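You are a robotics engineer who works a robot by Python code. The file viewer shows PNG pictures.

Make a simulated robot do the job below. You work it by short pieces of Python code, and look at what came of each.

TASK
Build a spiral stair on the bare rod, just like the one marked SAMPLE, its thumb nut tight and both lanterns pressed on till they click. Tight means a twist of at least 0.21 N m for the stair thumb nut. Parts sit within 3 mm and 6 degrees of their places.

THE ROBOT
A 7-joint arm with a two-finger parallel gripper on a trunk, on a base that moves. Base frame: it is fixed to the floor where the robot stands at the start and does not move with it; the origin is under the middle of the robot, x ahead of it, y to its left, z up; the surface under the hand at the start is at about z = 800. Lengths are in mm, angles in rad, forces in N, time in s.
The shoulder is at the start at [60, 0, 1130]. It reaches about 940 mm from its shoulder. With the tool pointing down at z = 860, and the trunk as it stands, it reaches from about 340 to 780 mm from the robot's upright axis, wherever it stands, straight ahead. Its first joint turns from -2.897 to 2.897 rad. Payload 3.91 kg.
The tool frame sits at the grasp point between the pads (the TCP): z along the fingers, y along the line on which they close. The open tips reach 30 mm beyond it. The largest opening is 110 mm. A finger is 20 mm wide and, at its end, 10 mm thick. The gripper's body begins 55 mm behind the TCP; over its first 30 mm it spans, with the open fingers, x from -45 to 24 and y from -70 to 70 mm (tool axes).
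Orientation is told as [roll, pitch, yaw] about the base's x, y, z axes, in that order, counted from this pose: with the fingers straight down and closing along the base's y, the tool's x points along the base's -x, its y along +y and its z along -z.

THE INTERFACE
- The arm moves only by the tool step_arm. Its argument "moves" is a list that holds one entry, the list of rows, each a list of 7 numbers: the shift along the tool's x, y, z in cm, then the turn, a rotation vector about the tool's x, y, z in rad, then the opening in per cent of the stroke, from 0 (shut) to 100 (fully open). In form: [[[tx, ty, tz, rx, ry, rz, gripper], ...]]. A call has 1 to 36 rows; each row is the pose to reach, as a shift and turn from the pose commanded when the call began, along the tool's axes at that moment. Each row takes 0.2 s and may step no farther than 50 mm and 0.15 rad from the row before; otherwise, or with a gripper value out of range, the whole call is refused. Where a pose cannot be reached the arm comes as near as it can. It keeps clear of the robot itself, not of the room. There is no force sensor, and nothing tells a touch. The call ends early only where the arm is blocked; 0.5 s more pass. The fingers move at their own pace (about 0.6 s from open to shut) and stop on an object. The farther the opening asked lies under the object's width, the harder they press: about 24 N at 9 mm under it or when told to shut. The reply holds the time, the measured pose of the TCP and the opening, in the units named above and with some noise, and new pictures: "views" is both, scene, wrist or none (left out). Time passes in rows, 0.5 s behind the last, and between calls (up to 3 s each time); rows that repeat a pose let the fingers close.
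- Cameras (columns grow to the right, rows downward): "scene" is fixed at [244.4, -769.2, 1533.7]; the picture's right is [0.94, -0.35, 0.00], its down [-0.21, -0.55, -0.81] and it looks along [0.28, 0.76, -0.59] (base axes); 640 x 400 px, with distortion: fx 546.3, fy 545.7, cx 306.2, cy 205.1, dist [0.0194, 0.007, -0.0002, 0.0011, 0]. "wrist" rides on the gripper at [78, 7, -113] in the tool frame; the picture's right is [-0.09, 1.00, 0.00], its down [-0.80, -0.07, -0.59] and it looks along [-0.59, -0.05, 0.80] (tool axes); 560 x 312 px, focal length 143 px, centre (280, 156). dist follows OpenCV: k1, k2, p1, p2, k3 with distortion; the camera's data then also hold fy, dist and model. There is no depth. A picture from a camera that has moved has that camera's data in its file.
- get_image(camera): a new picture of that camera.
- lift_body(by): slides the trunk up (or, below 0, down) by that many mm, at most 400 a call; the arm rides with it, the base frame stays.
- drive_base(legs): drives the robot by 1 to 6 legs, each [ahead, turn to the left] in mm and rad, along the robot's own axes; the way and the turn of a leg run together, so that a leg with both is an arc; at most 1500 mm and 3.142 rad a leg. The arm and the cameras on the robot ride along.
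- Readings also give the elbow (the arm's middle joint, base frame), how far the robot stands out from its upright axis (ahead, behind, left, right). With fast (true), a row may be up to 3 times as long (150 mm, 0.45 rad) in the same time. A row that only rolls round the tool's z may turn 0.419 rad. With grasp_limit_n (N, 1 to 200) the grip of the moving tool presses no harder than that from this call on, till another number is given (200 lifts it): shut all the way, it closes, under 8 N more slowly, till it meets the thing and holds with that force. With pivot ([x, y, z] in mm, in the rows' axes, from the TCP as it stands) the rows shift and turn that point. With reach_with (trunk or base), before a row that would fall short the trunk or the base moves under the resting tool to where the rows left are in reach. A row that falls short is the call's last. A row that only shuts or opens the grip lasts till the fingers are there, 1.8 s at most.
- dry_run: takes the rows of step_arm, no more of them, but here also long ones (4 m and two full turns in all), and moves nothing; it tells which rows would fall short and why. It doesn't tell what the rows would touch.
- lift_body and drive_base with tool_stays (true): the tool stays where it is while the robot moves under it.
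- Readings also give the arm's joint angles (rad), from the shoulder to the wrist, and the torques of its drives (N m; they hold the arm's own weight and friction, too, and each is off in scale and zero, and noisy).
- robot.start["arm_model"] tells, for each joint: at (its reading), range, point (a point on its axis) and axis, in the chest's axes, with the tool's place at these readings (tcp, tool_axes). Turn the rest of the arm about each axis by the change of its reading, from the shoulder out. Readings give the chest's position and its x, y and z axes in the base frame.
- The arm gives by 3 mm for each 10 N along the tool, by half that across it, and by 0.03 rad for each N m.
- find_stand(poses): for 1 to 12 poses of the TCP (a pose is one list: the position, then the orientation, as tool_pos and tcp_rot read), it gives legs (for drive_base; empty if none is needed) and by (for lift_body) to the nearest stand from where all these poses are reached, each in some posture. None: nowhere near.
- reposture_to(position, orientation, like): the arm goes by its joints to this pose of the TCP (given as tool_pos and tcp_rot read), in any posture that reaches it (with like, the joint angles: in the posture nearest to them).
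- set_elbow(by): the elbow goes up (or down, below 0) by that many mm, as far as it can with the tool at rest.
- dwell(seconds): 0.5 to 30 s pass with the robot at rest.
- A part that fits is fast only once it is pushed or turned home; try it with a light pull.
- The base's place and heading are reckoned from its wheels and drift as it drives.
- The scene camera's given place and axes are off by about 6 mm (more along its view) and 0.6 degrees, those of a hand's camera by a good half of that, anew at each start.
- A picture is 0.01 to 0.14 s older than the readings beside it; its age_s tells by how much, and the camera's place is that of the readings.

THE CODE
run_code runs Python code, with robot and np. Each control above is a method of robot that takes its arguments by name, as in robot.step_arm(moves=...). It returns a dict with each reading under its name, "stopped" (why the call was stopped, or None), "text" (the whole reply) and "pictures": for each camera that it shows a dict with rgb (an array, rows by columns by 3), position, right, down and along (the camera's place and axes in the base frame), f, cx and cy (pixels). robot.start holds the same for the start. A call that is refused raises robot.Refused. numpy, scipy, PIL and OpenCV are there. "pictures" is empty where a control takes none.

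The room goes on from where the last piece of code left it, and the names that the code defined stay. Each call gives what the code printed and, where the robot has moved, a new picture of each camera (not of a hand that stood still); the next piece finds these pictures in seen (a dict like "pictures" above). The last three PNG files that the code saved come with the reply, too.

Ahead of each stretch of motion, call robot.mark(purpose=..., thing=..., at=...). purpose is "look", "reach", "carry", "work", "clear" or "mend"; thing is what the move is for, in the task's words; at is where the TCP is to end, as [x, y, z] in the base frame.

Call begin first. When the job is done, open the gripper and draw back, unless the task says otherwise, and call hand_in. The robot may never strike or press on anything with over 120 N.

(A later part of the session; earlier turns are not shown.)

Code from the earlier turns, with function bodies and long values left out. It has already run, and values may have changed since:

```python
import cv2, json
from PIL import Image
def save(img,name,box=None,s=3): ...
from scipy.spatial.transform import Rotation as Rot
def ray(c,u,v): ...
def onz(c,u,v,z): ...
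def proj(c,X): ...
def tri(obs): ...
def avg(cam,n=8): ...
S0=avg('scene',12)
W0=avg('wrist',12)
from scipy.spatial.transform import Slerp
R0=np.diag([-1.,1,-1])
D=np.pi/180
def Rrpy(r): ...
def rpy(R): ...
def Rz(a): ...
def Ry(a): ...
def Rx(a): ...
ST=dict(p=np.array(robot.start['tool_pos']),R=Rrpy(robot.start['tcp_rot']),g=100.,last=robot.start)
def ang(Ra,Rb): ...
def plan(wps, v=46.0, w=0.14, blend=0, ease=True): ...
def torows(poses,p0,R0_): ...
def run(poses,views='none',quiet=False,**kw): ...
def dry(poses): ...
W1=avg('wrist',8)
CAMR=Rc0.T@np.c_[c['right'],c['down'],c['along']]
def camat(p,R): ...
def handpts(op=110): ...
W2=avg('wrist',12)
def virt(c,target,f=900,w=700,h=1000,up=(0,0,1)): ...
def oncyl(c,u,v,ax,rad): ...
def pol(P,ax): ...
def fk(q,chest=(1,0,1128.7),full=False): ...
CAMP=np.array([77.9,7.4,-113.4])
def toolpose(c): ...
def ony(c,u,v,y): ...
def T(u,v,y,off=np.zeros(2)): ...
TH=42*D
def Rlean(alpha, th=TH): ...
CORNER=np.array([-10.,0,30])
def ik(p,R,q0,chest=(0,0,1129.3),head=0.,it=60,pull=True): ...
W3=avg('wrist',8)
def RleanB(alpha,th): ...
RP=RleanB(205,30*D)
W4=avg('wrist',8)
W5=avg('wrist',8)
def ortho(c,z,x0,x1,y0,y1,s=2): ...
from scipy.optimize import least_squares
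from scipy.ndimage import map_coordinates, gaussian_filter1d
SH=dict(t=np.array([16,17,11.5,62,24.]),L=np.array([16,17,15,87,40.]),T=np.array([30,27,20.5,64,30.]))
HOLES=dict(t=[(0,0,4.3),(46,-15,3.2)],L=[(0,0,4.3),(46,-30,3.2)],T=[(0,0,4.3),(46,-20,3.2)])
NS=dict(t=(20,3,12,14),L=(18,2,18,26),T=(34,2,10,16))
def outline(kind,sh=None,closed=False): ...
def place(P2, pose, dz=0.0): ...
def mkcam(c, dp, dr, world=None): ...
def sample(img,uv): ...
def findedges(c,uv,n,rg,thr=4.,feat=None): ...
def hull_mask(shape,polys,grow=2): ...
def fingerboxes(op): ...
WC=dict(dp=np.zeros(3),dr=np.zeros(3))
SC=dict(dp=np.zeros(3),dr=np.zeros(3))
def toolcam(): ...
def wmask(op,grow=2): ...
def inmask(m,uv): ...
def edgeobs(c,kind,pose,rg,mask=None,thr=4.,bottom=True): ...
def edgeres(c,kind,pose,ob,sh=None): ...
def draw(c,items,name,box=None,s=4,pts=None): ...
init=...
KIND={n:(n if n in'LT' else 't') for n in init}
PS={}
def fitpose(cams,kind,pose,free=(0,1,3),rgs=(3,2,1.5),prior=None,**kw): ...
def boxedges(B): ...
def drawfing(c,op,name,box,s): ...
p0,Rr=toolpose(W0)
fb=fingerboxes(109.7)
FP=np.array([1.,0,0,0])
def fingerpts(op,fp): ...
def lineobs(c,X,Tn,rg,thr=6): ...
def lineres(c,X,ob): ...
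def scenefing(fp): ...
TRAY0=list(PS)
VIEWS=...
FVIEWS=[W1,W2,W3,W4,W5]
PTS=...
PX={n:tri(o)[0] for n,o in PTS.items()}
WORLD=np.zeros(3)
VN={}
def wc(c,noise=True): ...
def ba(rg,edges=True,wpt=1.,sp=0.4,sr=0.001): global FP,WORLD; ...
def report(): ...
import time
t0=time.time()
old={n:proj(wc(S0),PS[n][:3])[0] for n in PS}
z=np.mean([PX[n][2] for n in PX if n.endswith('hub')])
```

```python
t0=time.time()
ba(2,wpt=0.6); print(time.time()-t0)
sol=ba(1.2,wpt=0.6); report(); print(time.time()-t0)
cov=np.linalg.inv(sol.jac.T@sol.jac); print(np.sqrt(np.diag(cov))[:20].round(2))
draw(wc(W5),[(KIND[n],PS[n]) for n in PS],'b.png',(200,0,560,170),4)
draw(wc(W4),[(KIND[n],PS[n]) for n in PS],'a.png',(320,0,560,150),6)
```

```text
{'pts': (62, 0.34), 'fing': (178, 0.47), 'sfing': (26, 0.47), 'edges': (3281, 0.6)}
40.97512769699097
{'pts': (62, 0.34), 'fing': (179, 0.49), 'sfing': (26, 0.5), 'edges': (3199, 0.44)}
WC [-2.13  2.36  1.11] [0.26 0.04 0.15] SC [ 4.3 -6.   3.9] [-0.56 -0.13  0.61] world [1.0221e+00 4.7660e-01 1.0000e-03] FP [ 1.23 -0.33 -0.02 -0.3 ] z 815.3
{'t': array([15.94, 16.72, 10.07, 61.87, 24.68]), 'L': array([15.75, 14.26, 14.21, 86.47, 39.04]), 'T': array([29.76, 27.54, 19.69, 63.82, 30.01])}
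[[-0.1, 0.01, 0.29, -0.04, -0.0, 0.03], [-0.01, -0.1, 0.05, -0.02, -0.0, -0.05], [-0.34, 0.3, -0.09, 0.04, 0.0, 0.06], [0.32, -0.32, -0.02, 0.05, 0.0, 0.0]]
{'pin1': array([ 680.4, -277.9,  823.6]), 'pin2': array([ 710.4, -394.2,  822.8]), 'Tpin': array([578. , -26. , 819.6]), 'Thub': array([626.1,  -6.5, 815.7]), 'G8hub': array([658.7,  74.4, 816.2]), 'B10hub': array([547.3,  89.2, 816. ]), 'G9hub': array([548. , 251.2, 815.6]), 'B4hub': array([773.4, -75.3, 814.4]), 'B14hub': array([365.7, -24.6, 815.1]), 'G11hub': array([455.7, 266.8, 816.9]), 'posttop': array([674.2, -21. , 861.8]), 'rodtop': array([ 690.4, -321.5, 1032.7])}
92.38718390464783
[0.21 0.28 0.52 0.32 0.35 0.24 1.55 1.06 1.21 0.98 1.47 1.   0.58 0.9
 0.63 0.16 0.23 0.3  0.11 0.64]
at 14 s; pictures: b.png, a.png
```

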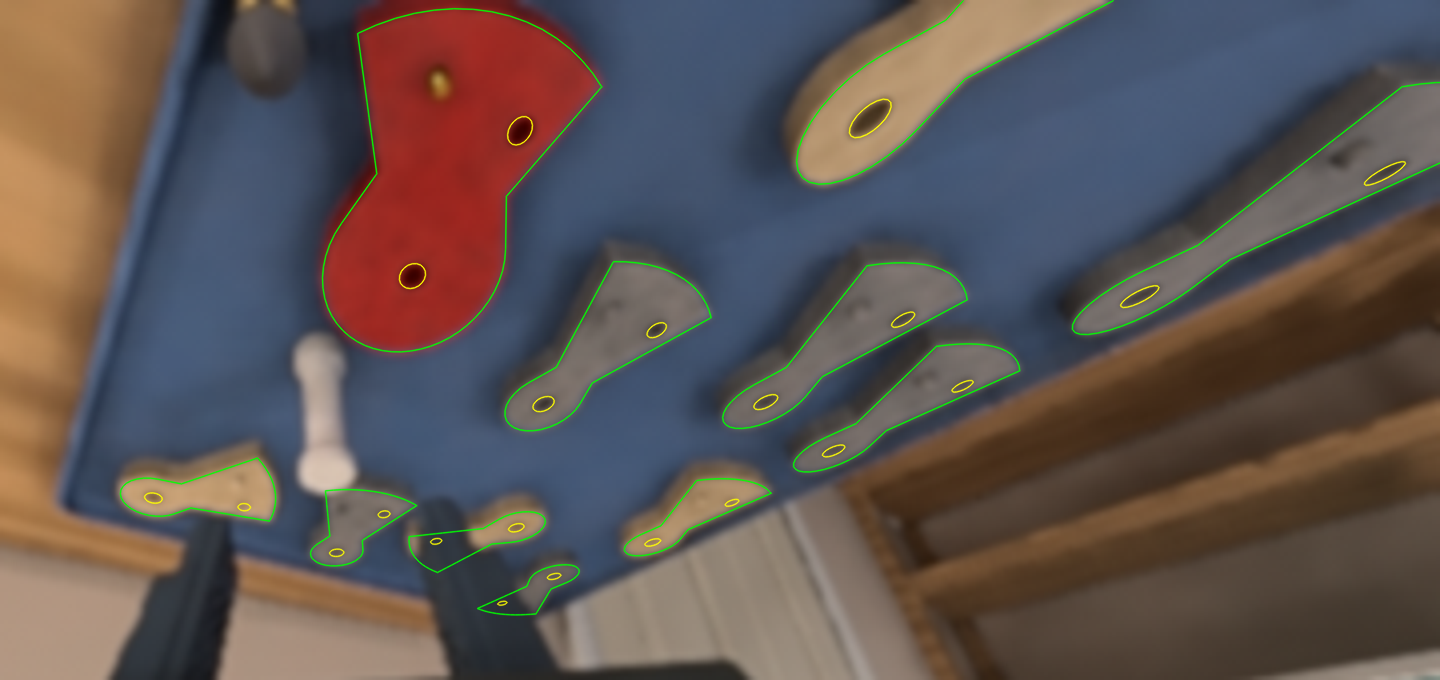

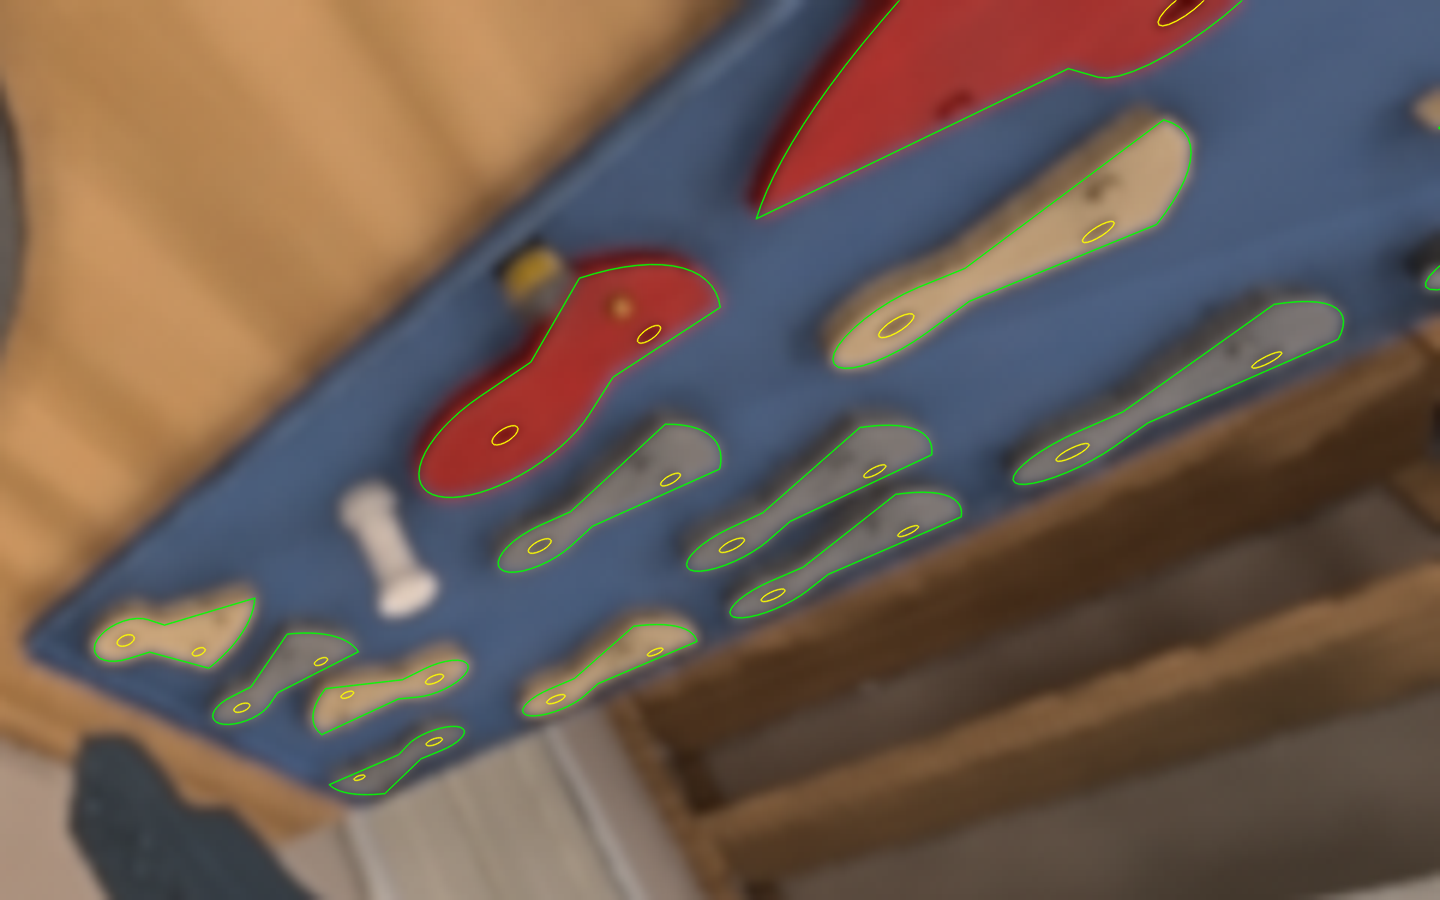

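```python
for n in PS: print(n,PS[n][:2].round(1),round(PS[n][3]/D%360,1),end='; ')
def circ(cen,r,n=24,R=np.eye(3)):
    a=np.linspace(0,2*np.pi,n,endpoint=False); return np.array(cen)+r*np.c_[np.cos(a),np.sin(a),0*a]@R.T
def revsil(c,base,prof,axis=np.array([0,0,1.])):
    # silhouette points of a body of revolution: prof = [(h,r)]
    P=[]
    for h,r in prof:
        C=np.array(base)+h*axis; v=c['position']-C; v=v-axis*(v@axis); d=np.linalg.norm(v); v/=d; s=np.cross(axis,v); k=min(r/d,0.99)
        P+=[C+r*(k*v+np.sqrt(1-k*k)*s),C+r*(k*v-np.sqrt(1-k*k)*s)]
    return np.array(P)
def postw(x,y,z=803.3): return [circ([x,y,z+h],r) for h,r in[(0,9),(7,9),(30,6.5),(55,9),(60,9)]]
draw(wc(W5),postw(674.2,-21),'a.png',(260,75,305,130),16)
draw(wc(S0),postw(674.2,-21),'b.png',(360,212,395,255),20)
# base disc
def discfit(cams,x0):
    x=np.array(x0,float)
    for rg in(3,1.5,1.2):
        obs=[]
        for c,m in cams:
            a=np.linspace(0,2*np.pi,120,endpoint=False); X=circ(x[:3],x[3],120); Tn=np.c_[-np.sin(a),np.cos(a),0*a]
            o=lineobs(c,X,Tn,rg,10); i=o[:,0].astype(int); far=((c['position']-X[i])[:,:2]*np.c_[np.cos(a),np.sin(a)][i]).sum(1)<0
            ok=far&(o[:,1]>3)&(o[:,2]>3)&(o[:,2]<c['rgb'].shape[0]-3); obs.append((c,o[ok]))
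        s=least_squares(lambda x:np.concatenate([lineres(c,circ(x[:3],x[3],120),o) for c,o in obs]),x,loss='soft_l1',f_scale=0.25); x=s.x
    return x,np.sqrt(np.mean(s.fun**2)),[len(o) for c,o in obs]
print(); dx=discfit([(wc(S0),None),(wc(W4),None),(wc(W5),None)],[691.5,-322.5,820,100]); print(dx)
draw(wc(S0),[circ(dx[0][:3],dx[0][3],60),circ(dx[0][:3],3.5),circ(np.r_[dx[0][:2],1033],3.5)],'c.png',(400,240,540,400),7)
```

```text
G1 [785.6 189.9] 3.8; B2 [742.8 125.4] 319.5; G3 [797.4  35. ] 182.5; B4 [773.1 -75.1] 111.8; B5 [732.2 220. ] 184.6; G6 [640.3 236. ] 184.6; G7 [628.4 168.9] 184.3; G8 [659.4  74.9] 174.8; G9 [548.6 252.3] 184.6; B10 [547.7  90.3] 166.0; G11 [456.5 268.6] 184.3; B12 [394.9 168.2] 27.3; G13 [376.8  51.6] 350.6; B14 [366.  -24.8] 6.2; L [474.3  37.4] 287.1; T [626.6  -6.4] 190.2; 
(array([ 688.21782022, -323.8132246 ,  818.82141661,   96.988223  ]), np.float64(0.4037844552046794), [64, 78, 28])
at 14 s; pictures: a.png, b.png, c.png
```

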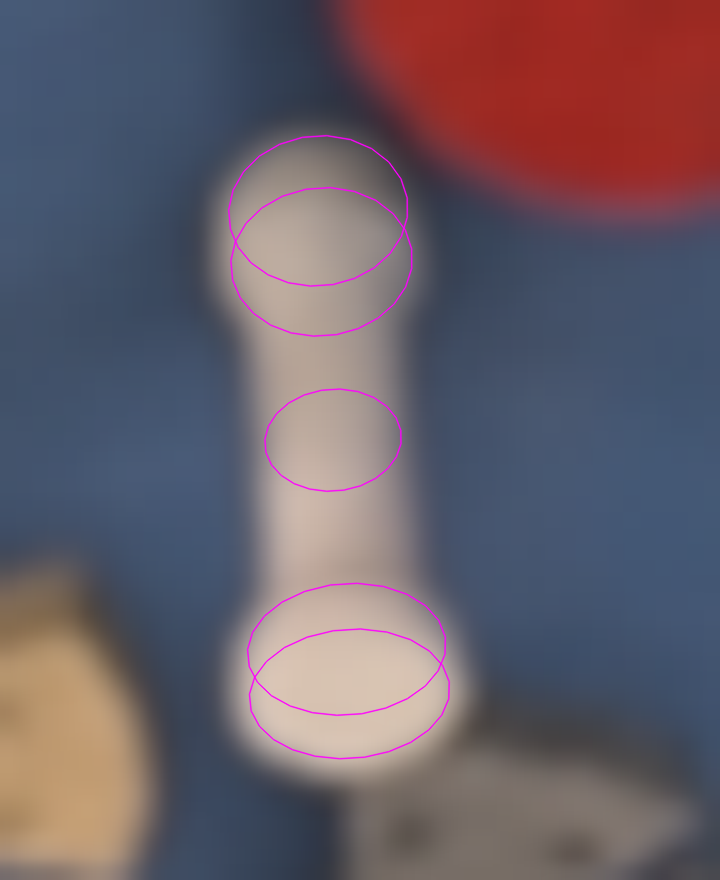

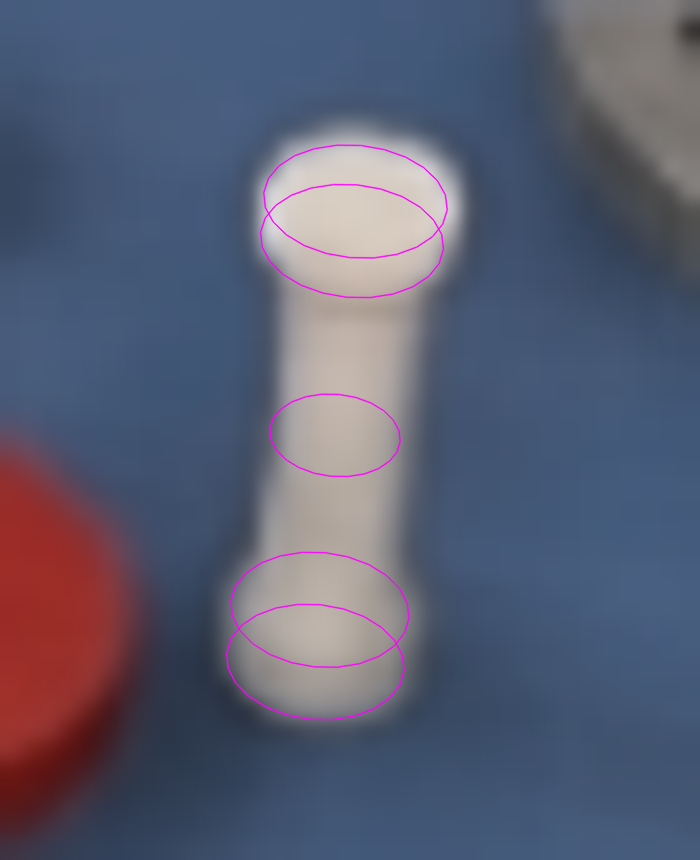

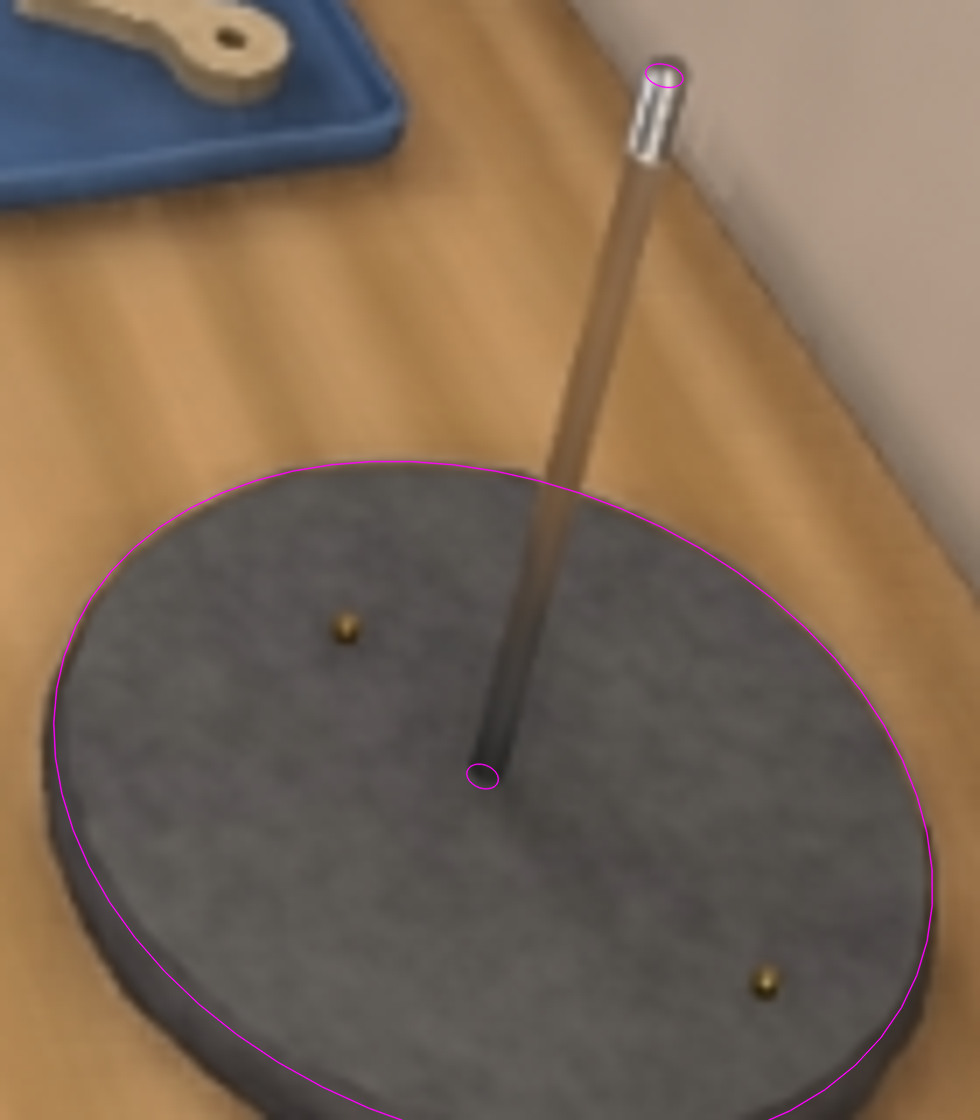

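```python
ROD=np.array([690.6,-322.]); ZB=819.; ZR=1034.; ZT=815.3
WALLN=np.array([np.cos(-9.8*D),np.sin(-9.8*D)]); WALLD=WALLN@onz(wc(S0),590,399,800)[:2]; print('wall from rod',WALLD-WALLN@ROD)
def densebox(lo,hi,st=6):
    g=[np.linspace(a,b,max(2,int(np.ceil((b-a)/st))+1)) for a,b in zip(lo,hi)]
    P=np.stack(np.meshgrid(*g,indexing='ij'),-1).reshape(-1,3)
    return P[(np.isclose(P,lo)|np.isclose(P,hi)).any(1)]
BODY=np.vstack([densebox([-24,-70,-65],[24,70,-55]),densebox([-24,-62,-108],[24,62,-65],8),densebox([-45,-25,-100],[-24,25,-58]),densebox([72,-9,-143],[106,24,-110]),densebox([36,0,-135],[75,14,-119])]
  +[circ([0,0,z],38) for z in np.arange(-150,-100,10)]+[circ([0,0,z],62) for z in np.arange(-260,-150,15)])
def fingcloud(op): return np.vstack([densebox([-10,s*op/2+min(0,s*10),0],[10,s*op/2+max(0,s*10),30],4) for s in(-1,1)]+[densebox([-11,s*op/2+min(0,s*17),-55],[11,s*op/2+max(0,s*17),0],6) for s in(-1,1)])
CYL=dict(post=(674.4,-21,10,864),lan1=(336,13,9,845),lan2=(578,-70,9,845),nut=(397,120,15,820),sample=(482,-786,95,1055))
def cyld(P,x,y,r,zt,zb=-1e4): 
    a=np.hypot(P[:,0]-x,P[:,1]-y)-r; b=np.maximum(P[:,2]-zt,zb-P[:,2])
    return np.where((a<0)&(b<0),np.maximum(a,b),np.hypot(np.maximum(a,0),np.maximum(b,0)))
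def pieced(P,kind,pose):
    out=np.full(len(P),99.); near=(np.hypot(P[:,0]-pose[0],P[:,1]-pose[1])<125)&(P[:,2]<pose[2]+35)&(P[:,2]>pose[2]-45)
    if not near.any(): return 99.
    Q=(P[near]-pose[:3])@Rz(pose[3]); poly=outline(kind,closed=True)[0].astype(np.float32)
    a=np.array([-cv2.pointPolygonTest(poly,(float(x),float(y)),True) for x,y,_ in Q]); b=np.maximum(Q[:,2],-12-Q[:,2])
    d=np.where((a<0)&(b<0),np.maximum(a,b),np.hypot(np.maximum(a,0),np.maximum(b,0))).min()
    for r_,an,h in dict(t=[(46,15,6)],L=[(46,30,6),(72,0,8)],T=[(49,10,8)])[kind]: d=min(d,cyld(Q,r_*np.cos(an*D),r_*np.sin(an*D),2.7,h,0).min())
    return d
TRAYC=np.array([onz(wc(S0),u,v,815)[:2] for u,v in[(198,183),(400,162),(458,256),(202,293)]]); print(TRAYC.round())
def clear(poses,skip=(),op=None,sub=2,show=True,extra=None):
    res={}; prev=(ST['p'],ST['R'],ST['g'])
    for ps in poses:
        for k in range(1,sub+1):
            t=k/sub; p=prev[0]*(1-t)+ps[0]*t; R=Slerp([0,1],Rot.from_matrix([prev[1],ps[1]]))(t).as_matrix()
            P=np.vstack([BODY,fingcloud(op if op is not None else 1.1*(prev[2]*(1-t)+ps[2]*t))]+([extra] if extra is not None else []))@R.T+p
            d=dict(floor=P[:,2].min()-(ZT-12),wall=WALLD-(P[:,:2]@WALLN).max(),rod=cyld(P,*ROD,3.6,ZR).min(),disc=cyld(P,*ROD,100,ZB).min())
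            low=P[P[:,2]<850]
            if len(low):
                a=np.array([abs(cv2.pointPolygonTest(TRAYC.astype(np.float32),(float(x),float(y)),True))-4 for x,y,_ in low]); d['rim']=np.hypot(np.maximum(a,0),np.maximum(low[:,2]-818,0)).min()
            for n,c_ in CYL.items(): d[n]=cyld(P,*c_).min()
            for n in PS: d[n]=pieced(P,KIND[n],PS[n]) if n not in skip else 99
            for n,v in d.items():
                if n not in skip: res[n]=min(res.get(n,99),v)
        prev=ps
    res={n:round(float(v),1) for n,v in sorted(res.items(),key=lambda x:x[1]) if v<25}
    if show: print('clear',res)
    return res
def look(n=4,scene=False):
    c=avg('wrist',n); c['op']=ST['last']['opening']; c['p'],c['R']=toolpose(c)
    ST['err']=c['p']-ST['p']; ST['rerr']=c['R']@ST['R'].T
    print('at',c['p'].round(2),'err',ST['err'].round(2),(Rot.from_matrix(ST['rerr']).as_rotvec()/D).round(2))
    if scene: c['scene']=avg('scene',n)
    return c
Gp=np.array([674.4,-21,860]); pg=Gp-RP@[0,0,20]
off=np.array([1.5,-1.5,0.5])
pp=plan([(pg-off+[-6,-3,22],RP,40,35),(pg-off,RP,36,18)],blend=1.5)
cl=clear(pp); print(len(pp),dry(pp))
if min(cl.values())>4:
    r=run(pp); W6=look(8,True)
    print('target',pg)
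    draw(wc(W6),postw(674.4,-21),'a.png',(230,60,340,170),8)
```

```text
wall from rod 147.21359921954718
[[ 379.  317.]
 [ 862.  226.]
 [ 802. -120.]
 [ 314.  -38.]]
clear {'post': 7.8}
5 every row is in reach
t 15.5 pos [663.6 -24.7 876.6] err [-0.2 -1.  -0.2] rot err [ 0.1   0.15 -0.11] open 39.6 q [0.304, 0.874, 0.445, 1.939, 0.405, -0.045, -1.086] tau [0.4, -18.88, 3.46, -3.39, -0.13, -0.37, -0.01] chest [45.6, -3.9, 1130.9]
at [663.94 -25.25 876.41] err [ 0.1  -1.52 -0.41] [ 0.12  0.11 -0.12]
target [665.33692213 -25.22618262 877.32050808]
at 16 s; pictures: scene, wrist, a.png
```

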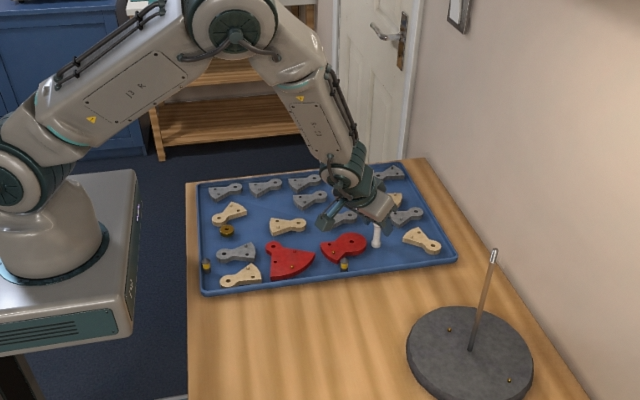

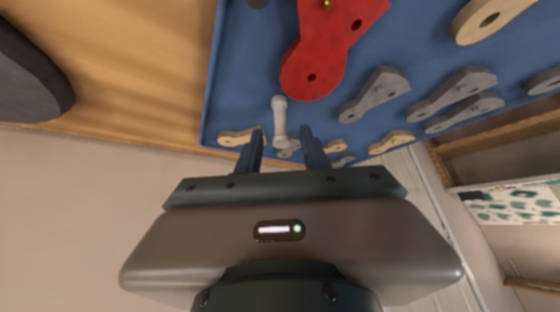

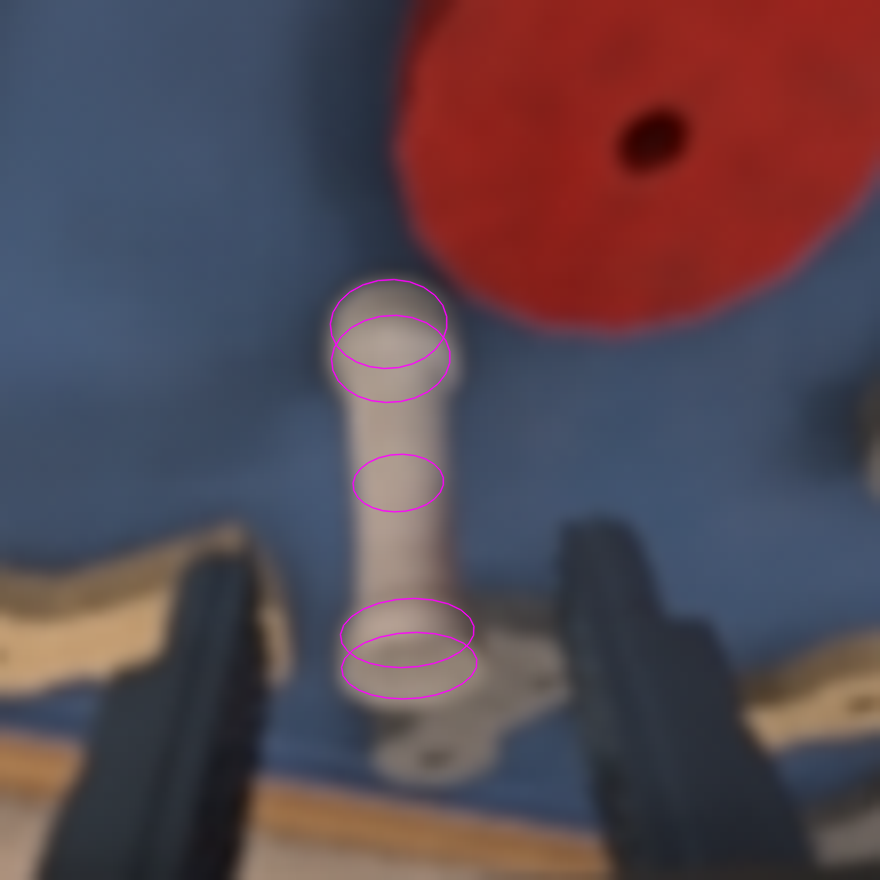

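```python
def grip(g,**kw): return run([(ST['p'],ST['R'],g)],**kw)
r=grip(0); W7=look(8,True)
draw(wc(W7),postw(674.4,-21),'a.png',(230,60,340,170),8)
```

```text
t 16.1 pos [663.6 -24.6 876.6] err [-0.2 -0.9 -0.2] rot err [-0.09  0.19 -0.36] open 17.6 q [0.304, 0.874, 0.445, 1.939, 0.405, -0.045, -1.086] tau [0.19, -18.64, 3.17, -3.58, -0.14, -0.35, 0.0] chest [45.6, -3.8, 1130.9]
at [663.92 -25.14 876.39] err [ 0.08 -1.41 -0.43] [ 0.12  0.13 -0.12]
at 16 s; pictures: scene, wrist, a.png
```

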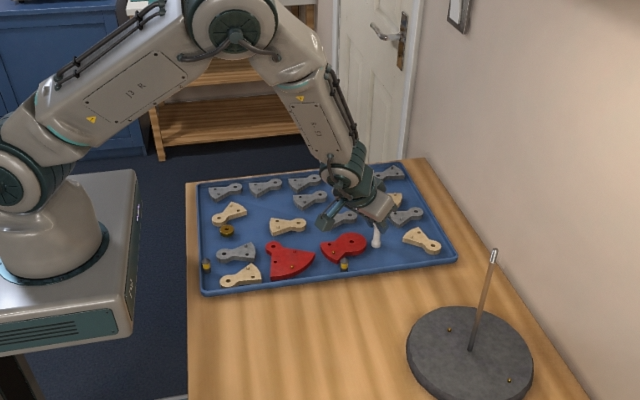

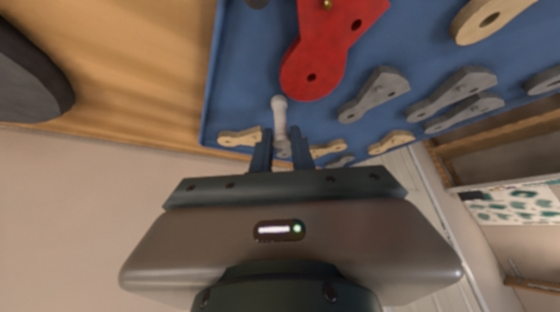

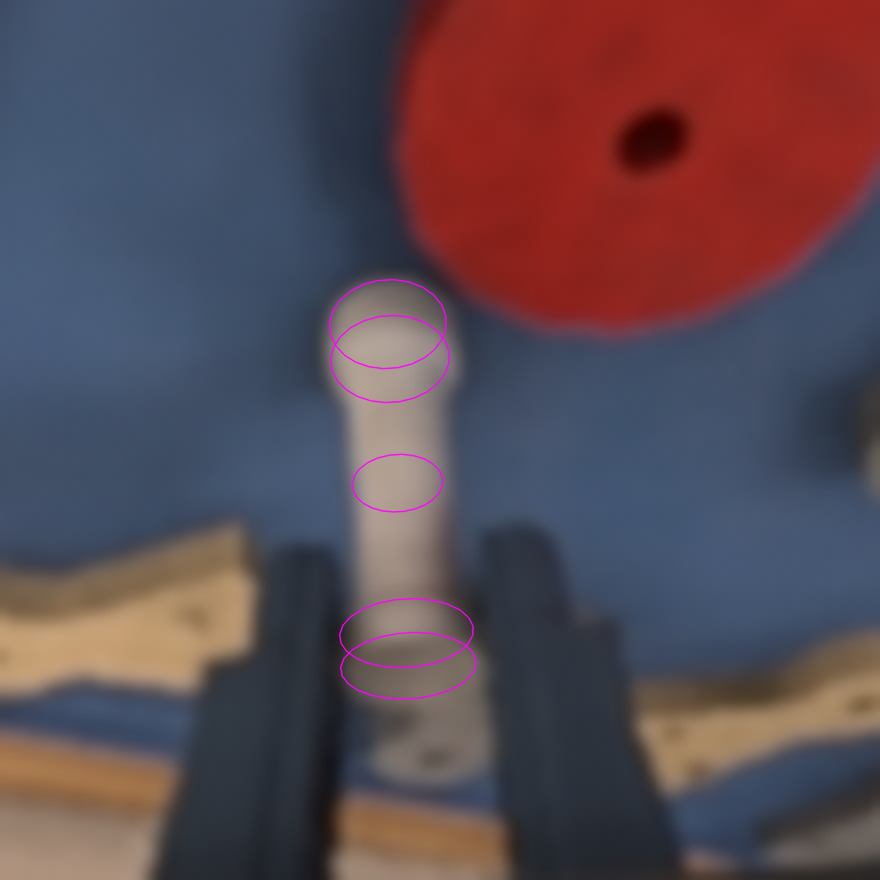

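```python
Fpost=W7['R'].T@(np.array([674.4,-21,803.3])-W7['p']); AXpost=W7['R'].T@[0,0,1.]
del CYL['post']
held=np.vstack([(circ([674.4,-21,803.3+h],10,10)-W7['p'])@W7['R'] for h in(0,20,40,60)])
PIN2=np.array([710.4,-394.2])
ph=np.r_[PIN2,ZB+22]-RP@Fpost-np.array([0.3,-1.2,0])
pp=plan([(ST['p']+[-3,-6,50],RP,0,30),([635,-230,935],RP,0),([640,-410,935],RP,0),(ph+[-8,-3,8],RP,0,35),(ph,RP,0,15)],blend=2)
cl=clear(pp,op=20,extra=held); print(len(pp),dry(pp))
if min(v for k,v in cl.items() if k!='floor')>8:
    robot.mark(purpose='carry',thing='the white post',at=list(map(float,np.r_[PIN2,ZB]-RP@Fpost)))
    r=run(pp); W8=look(8,True)
    f=W8['p']+W8['R']@Fpost; print(f)
    draw(wc(W8),postw(*f)+[circ(np.r_[PIN2,ZB],2.5),circ(np.r_[PIN2,ZB+6],2.5)],'a.png',(240,60,330,160),10)
    draw(wc(W8['scene']),postw(*f)+[circ(np.r_[PIN2,ZB],2.5),circ(np.r_[PIN2,ZB+6],2.5)],'b.png',(480,320,560,400),10)
```

```text
clear {'floor': 4.2, 'T': 10.3, 'rod': 20.8, 'disc': 22.0}
15 every row is in reach
t 19.4 pos [ 699.3 -397.1  913.1] err [-0.2 -0.1 -1. ] rot err [-0.04  0.21 -0.33] open 17.6 q [0.728, 1.127, 0.377, 1.115, 0.211, 0.74, -1.335] tau [0.27, -25.14, 3.38, -5.9, 0.37, -0.27, -0.05] chest [45.6, -4.1, 1130.4]
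at [ 699.13 -398.36  913.24] err [-0.34 -1.36 -0.83] [ 0.05  0.17 -0.19]
[ 709.55825195 -394.32800226  840.13750132]
at 19 s; pictures: scene, wrist, a.png, b.png
```

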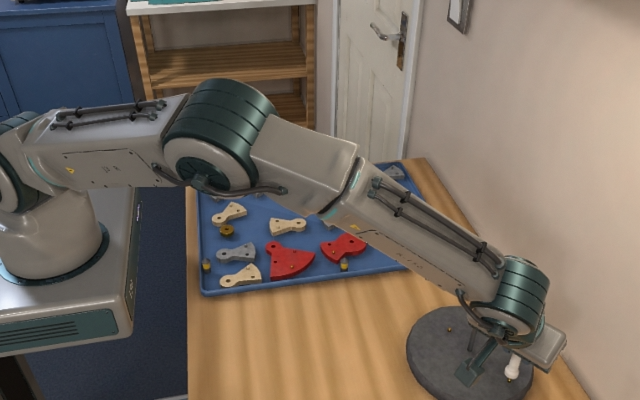

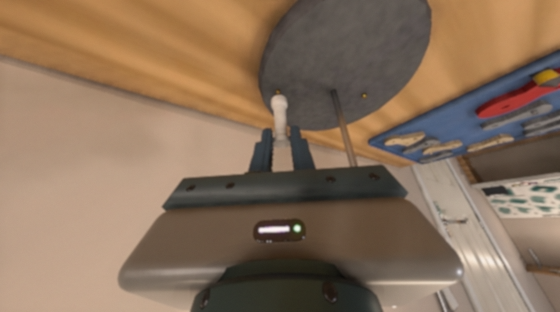

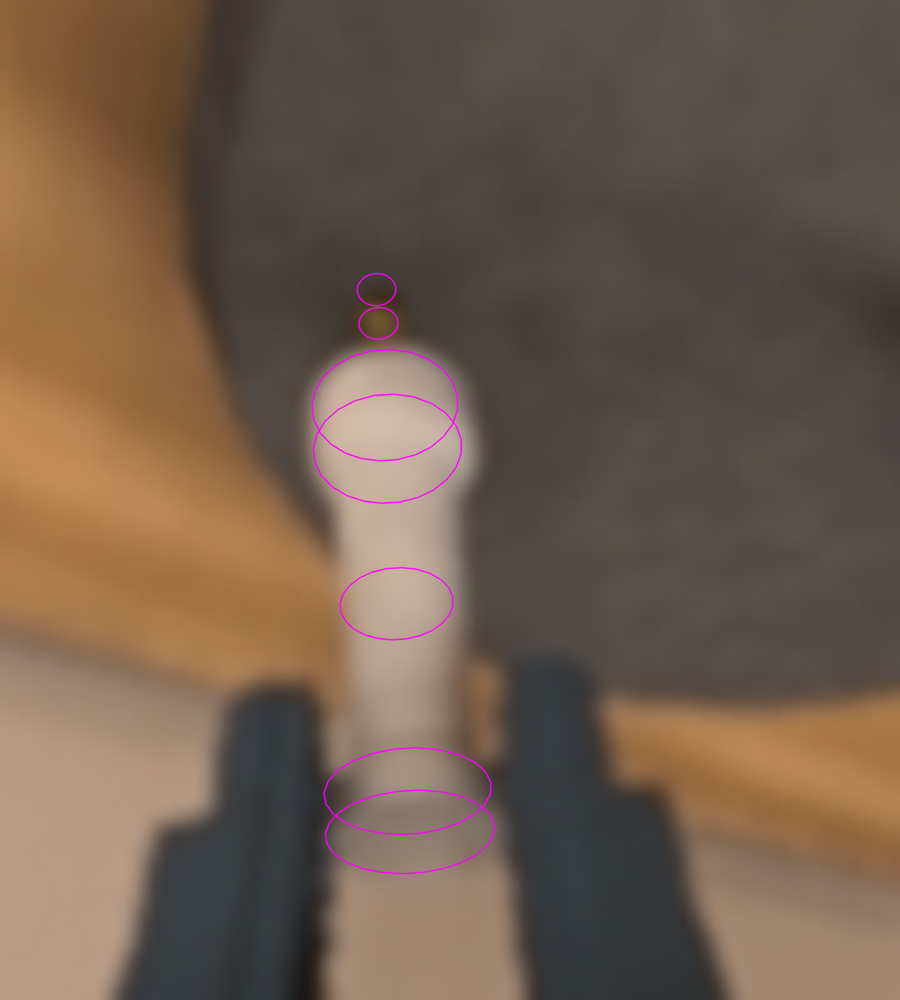

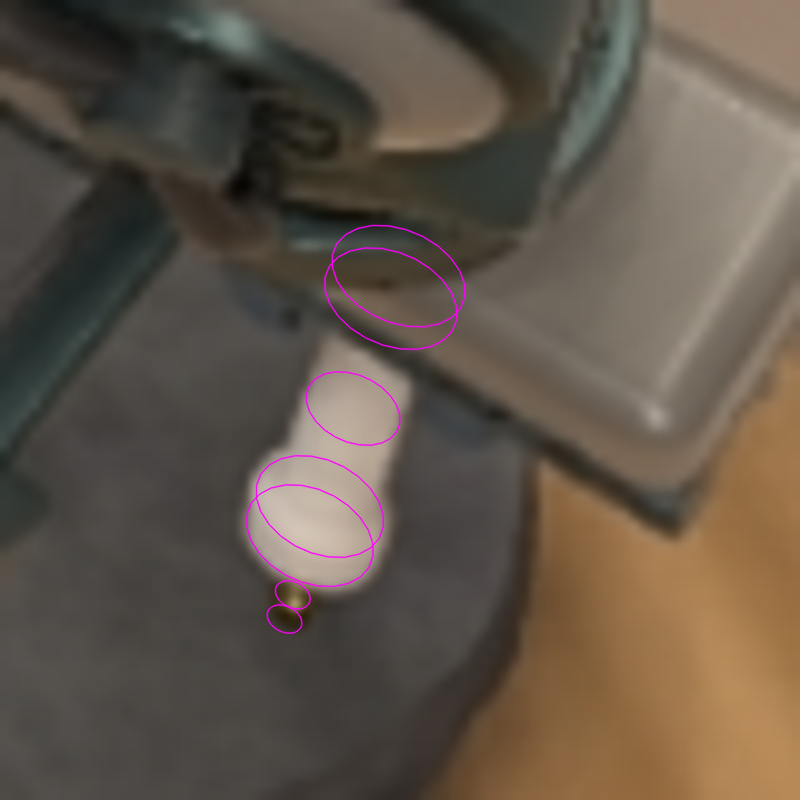

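```python
def brass(c,uv,rad):
    im=c['rgb'].astype(float); s=im.sum(2)+15; f=(im[...,0]-im[...,2])/s
    V,U=np.mgrid[:im.shape[0],:im.shape[1]]+.5; uv=np.array(uv,float)
    for k in range(4):
        d=np.hypot(U-uv[0],V-uv[1]); bg=np.median(f[(d>rad)&(d<rad+1.5)]); w=np.clip(f-bg,0,None)*(d<rad); w=np.clip(w-0.2*w.max(),0,None)
        uv=np.array([(w*U).sum(),(w*V).sum()])/w.sum()
    return uv
def rodobs(c,xy,zs,rad=3.5,mask=None,rg=1.5,thr=5):
    X=revsil(c,np.r_[xy,0],[(z,rad) for z in zs]); o=lineobs(c,X,np.tile([0,0,1.],(len(X),1)),rg,thr)
    if mask is not None: o=o[~inmask(mask,o[:,1:3])]
    idx=set(o[:,0].astype(int)); return o[[ (int(i)^1) in idx for i in o[:,0]]]
def rodres(c,xy,zs,rad,o): return lineres(c,revsil(c,np.r_[xy,0],[(z,rad) for z in zs]),o)
ZS=np.arange(830,1030,6.)
p1=np.array([680.4,-277.9,822.]);p2_=np.array([710.4,-394.2,822.])
o1=[(c,brass(c,proj(wc(c),p1)[0],r_)) for c,r_ in[(S0,4),(W4,3.5),(W5,8),(W8,5)]]; o2=[(c,brass(c,proj(wc(c),p2_)[0],r_)) for c,r_ in[(S0,4),(W4,3.5)]]
print([o.round(2) for c,o in o1+o2])
print('pin1',tri([(wc(c),*o) for c,o in o1])); print('pin2',tri([(wc(c),*o) for c,o in o2]))
ro=[(wc(c),rodobs(wc(c),ROD,ZS,3.5,None if 'dist' in c else wmask(c['op']),2.)) for c in(S0,W4,W8)]
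s=least_squares(lambda x:np.concatenate([rodres(c,x[:2],ZS,x[2+i],o) for i,(c,o) in enumerate(ro)]),[*ROD,3.5,3.5,3.5],loss='soft_l1',f_scale=0.2); print(s.x,[len(o) for c,o in ro],np.sqrt(np.mean(s.fun**2)))
z1=tri([(wc(c),*o) for c,o in o1])[0]
for c,o in o2: q=onz(wc(c),*o,z1[2]); print(q,pol(q,s.x[:2]))
print(pol(z1,s.x[:2]))
draw(wc(W8),[circ(np.r_[s.x[:2],z],3.5) for z in(819,850,900,930)]+[circ(np.r_[z1[:2],z],2.5) for z in(819,824)],'a.png',(310,70,390,170),10)
draw(wc(W5),[circ(np.r_[z1[:2],z],2.5) for z in(819,824)],'b.png',(10,20,60,60),16)
```

```text
[array([449.5 , 329.97]), array([298.12,  59.94]), array([35.11, 40.61]), array([364.3 ,  95.81]), array([509.36, 380.68]), array([241.16,  55.47])]
pin1 (array([ 680.69644167, -277.67376064,  822.78438859]), [array([-0.15, -0.35]), array([-0.16, -0.05]), array([0.06, 0.05]), array([-0.09, -0.21])])
pin2 (array([ 711.6441667 , -394.02621102,  821.22603835]), [array([ 0.01, -0.01]), array([ 0.  , -0.01])])
[ 690.5286285  -322.04923775    3.92222739    3.68171317    3.96416659] [68, 66, 32] 0.4630399661509746
[ 710.60855049 -394.84016787  822.78438859] (np.float64(75.5), np.float64(285.4))
[ 710.69215019 -394.04668068  822.78438859] (np.float64(74.8), np.float64(285.6))
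(np.float64(45.5), np.float64(102.5))
at 19 s; pictures: a.png, b.png
```

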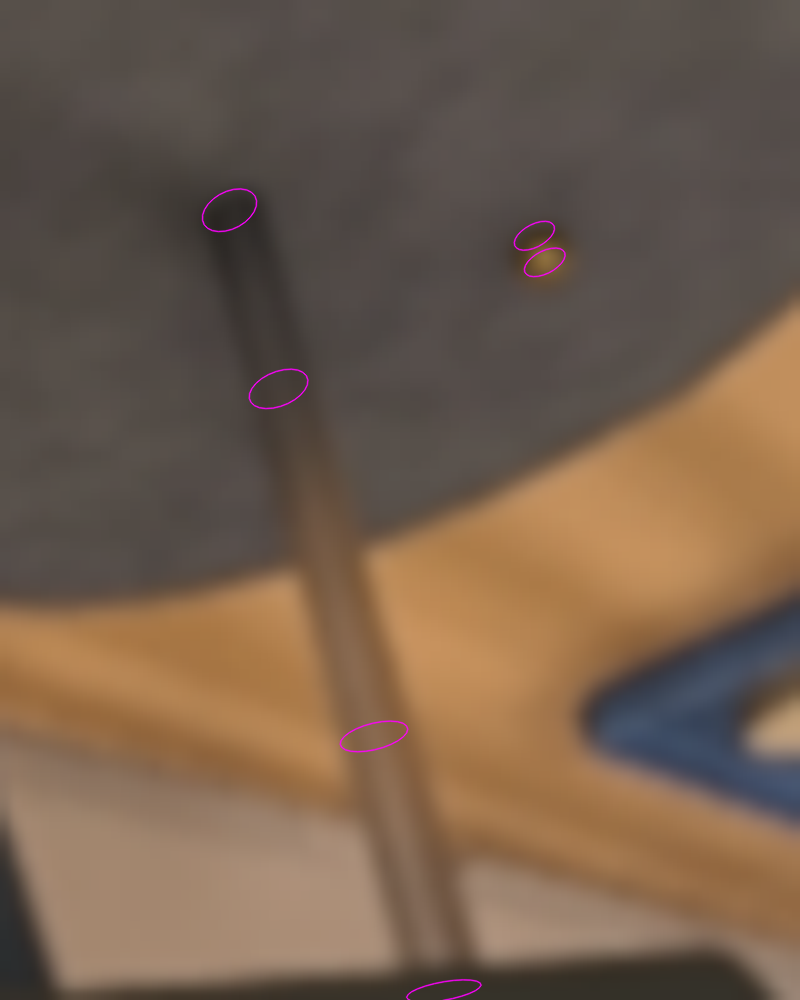

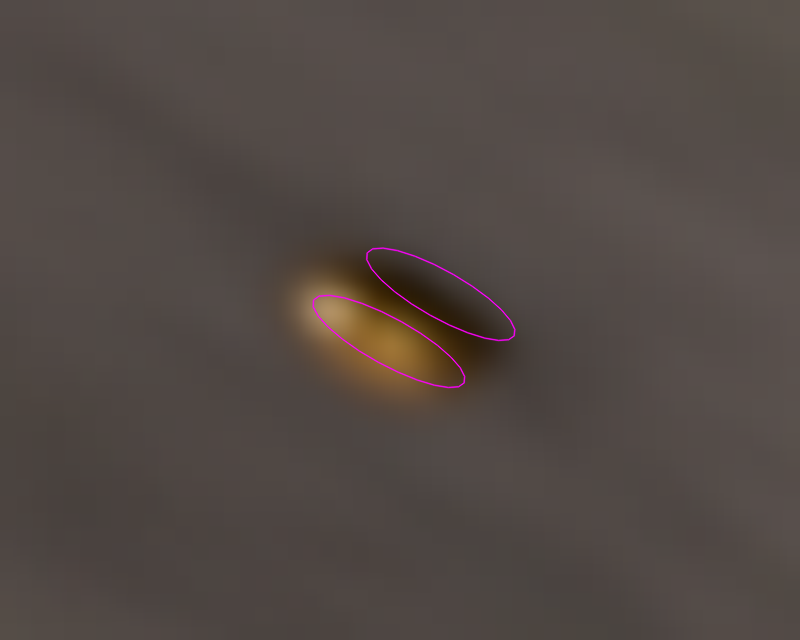

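```python
ROD=np.array([690.5,-322.05]); ZB=820.; PIN1=np.array([680.7,-277.7]); PIN2=np.array([710.7,-394.4])
d=np.r_[1.4,-0.6,0]; p=ST['p']+d
pp=plan([(p+[0,0,-11],RP,0,8),(p+[0,0,-20.6],RP,0,4)],blend=1)
r=run(pp); W9=look(8,True)
f=W9['p']+W9['R']@Fpost; print(f)
draw(wc(W9),postw(*PIN2,ZB),'a.png',(240,60,330,160),10)
draw(wc(W9['scene']),postw(*PIN2,ZB),'b.png',(480,320,560,400),10)
```

```text
t 20.9 pos [ 699.  -398.2  893.8] err [-1.9 -0.6  0.3] rot err [ 0.28  0.23 -0.11] open 17.6 q [0.726, 1.168, 0.38, 1.096, 0.209, 0.723, -1.349] tau [0.16, -23.92, 2.47, -5.56, 0.05, -0.42, 0.03] chest [45.5, -3.8, 1130.4]
at [ 700.68 -399.44  892.71] err [-0.19 -1.83 -0.76] [ 0.19  0.09 -0.15]
[ 711.20812952 -395.2215332   819.63253197]
at 21 s; pictures: scene, wrist, a.png, b.png
```

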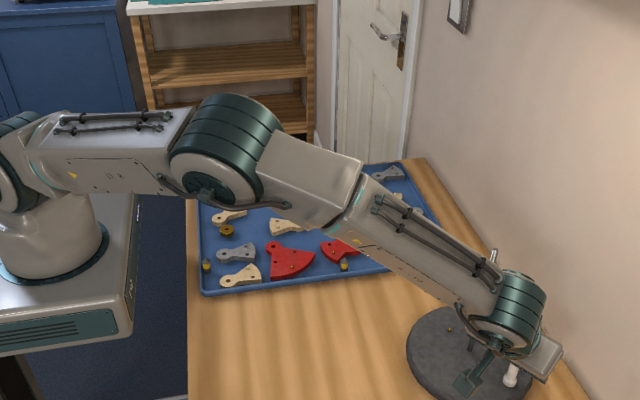

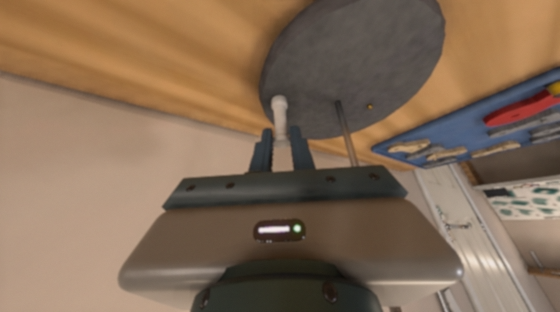

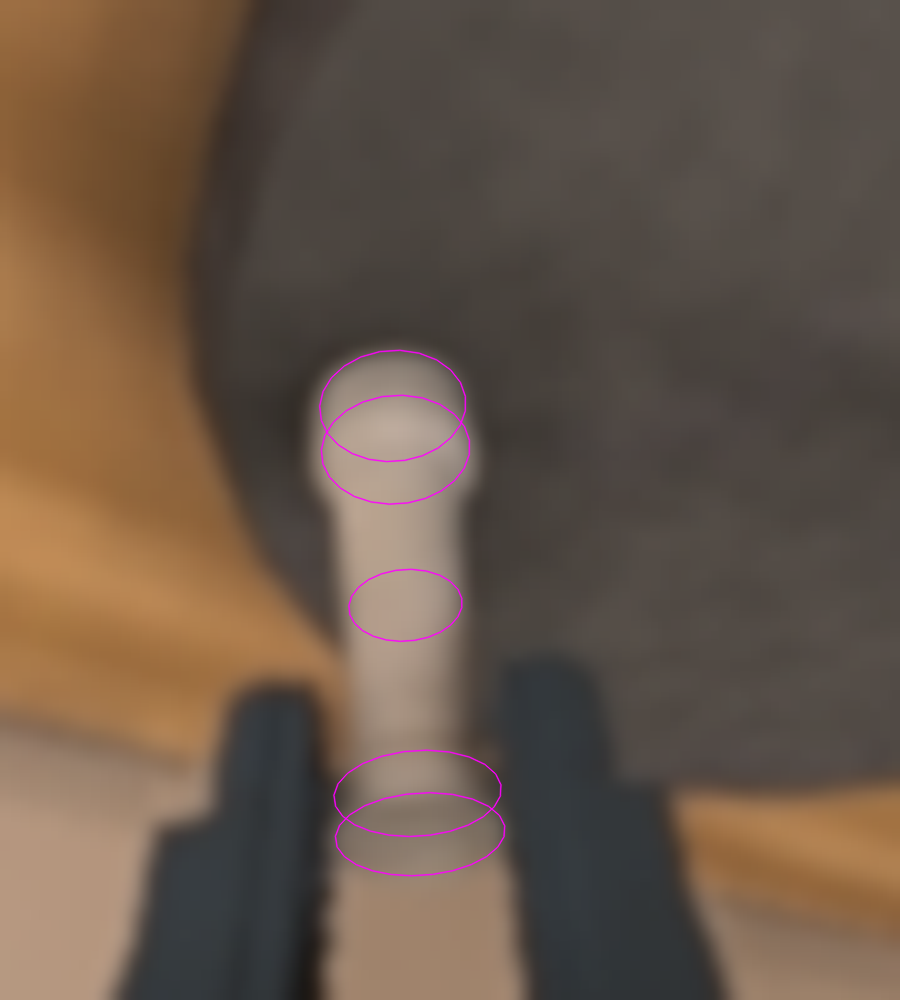

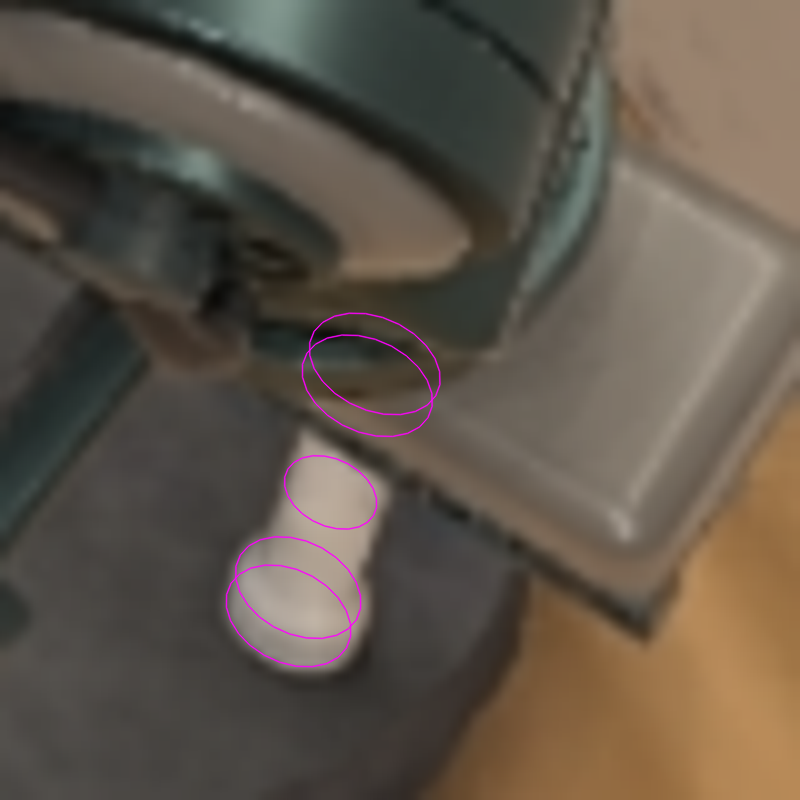

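```python
CYL['post']=(*PIN2,10,880)
OFF=np.array([0.3,-1.4,-0.3])   # typical actual-minus-commanded
def graspT(pose,mode,skew=0.,th=TH,kind='t',lift=1.8):
    """tool pose for a part pose (x,y,ztop,yaw)"""
    rel=dict(F=0,LW=-90,Bk=180,LW2=90)[mode]; al=pose[3]/D+rel+skew; R=Rlean(al,th)
    if mode in('F','Bk'): c=np.array(pose[:2])
    else:
        a=pose[3]+skew*D; c=np.array(pose[:2])+23*np.array([np.cos(a),np.sin(a)])
    return np.r_[c,pose[2]-12+lift]-R@CORNER,R
pg,Rg=graspT(PS['G11'],'F'); pre=pg-48*Rg[:,2]
p0_=ST['p']; pb_=p0_-45*RP[:,2]
R_mid=Rlean(95,25*D)
pp=[(p0_,RP,34)]; 
sv=dict(ST); ST['g']=34
pp+=plan([(pb_,RP,34,30),([590,-400,985],Rz(15*D)@RleanB(205,15*D),42),([520,-110,1000],R_mid,42),([455,200,900],Rlean(165),42),(pre-OFF,Rg,42,30)],blend=2)
ST.update(sv)
cl=clear(pp[1:]); print(len(pp),dry(pp))
print('wrist dist',[round(np.linalg.norm(p-205*R[:,2]-[104,-14,1130])) for p,R,g in pp])
```

```text
clear {'post': -1.9, 'rim': 23.5, 'G11': 23.6}
28 every row is in reach
wrist dist [663, 661, 655, 645, 632, 616, 593, 566, 538, 511, 486, 463, 443, 425, 406, 386, 367, 351, 340, 332, 329, 329, 333, 337, 337, 336, 337, 337]
at 21 s; pictures: scene, wrist
```

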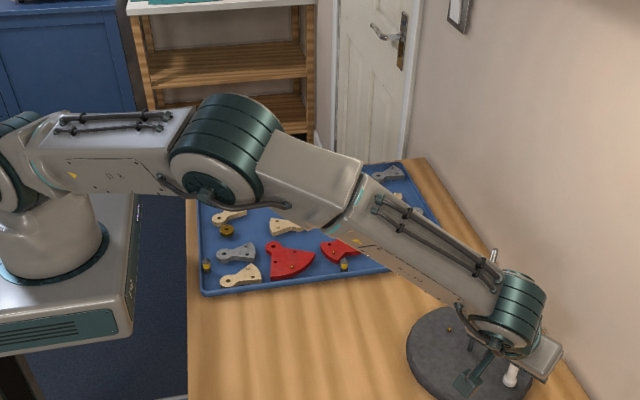

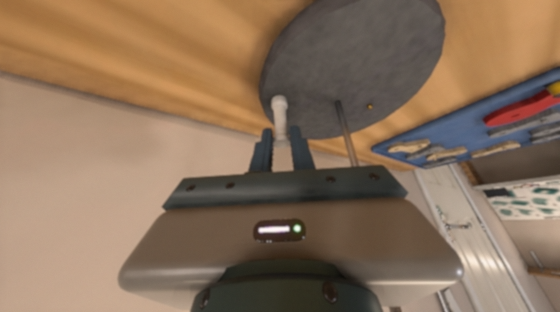

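```python
pg,Rg=graspT(PS['G9'],'F'); pre=pg-48*Rg[:,2]
sv=dict(ST); ST['g']=34
pp=plan([(pb_,RP,34,30),([595,-395,985],Rz(15*D)@RleanB(205,15*D),42),([545,-110,1000],R_mid,42),([510,190,900],Rlean(165),42),(pre-OFF,Rg,42,30)],blend=2)
cl=clear(pp); ST.update(sv); pp=[(p0_,RP,34)]+pp
t=dry(pp); print(len(pp),t)
if min(cl.values())>4 and 'every row' in t:
    robot.mark(purpose='clear',thing='the white post',at=list(map(float,pb_)))
    r=run(pp[:1])
    robot.mark(purpose='reach',thing='first tread (grey)',at=list(map(float,pg)))
    r=run(pp[1:]); W10=look(8,True)
    draw(wc(W10),[(KIND[n],PS[n]) for n in PS],'a.png',(160,20,420,190),6)
    draw(wc(W10['scene']),postw(*PIN2,ZB),'b.png',(480,320,560,400),10)
```

```text
clear {'post': 7.5, 'rim': 23.4, 'G9': 23.6}
27 every row is in reach
t 21.4 pos [ 698.8 -398.6  893.5] err [-2.1 -1.   0. ] rot err [ 0.19  0.19 -0.16] open 37.8 q [0.728, 1.168, 0.38, 1.096, 0.209, 0.721, -1.349] tau [0.13, -23.81, 2.95, -6.29, 0.23, -0.24, -0.05] chest [45.6, -3.9, 1130.4]
t 27.0 pos [503.9 249.2 872.5] err [ 0.2 -1.   2.4] rot err [-0.25 -0.02 -0.36] open 45.8 q [-0.798, 0.801, 0.15, 2.258, -2.332, 0.742, -0.209] tau [0.33, -16.53, 0.7, -2.28, -0.28, 0.67, 0.03] chest [45.7, -3.7, 1130.9]
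at [505.52 252.1  872.9 ] err [1.81 1.94 2.85] [-0.28  0.19 -0.13]
at 27 s; pictures: scene, wrist, a.png, b.png
```

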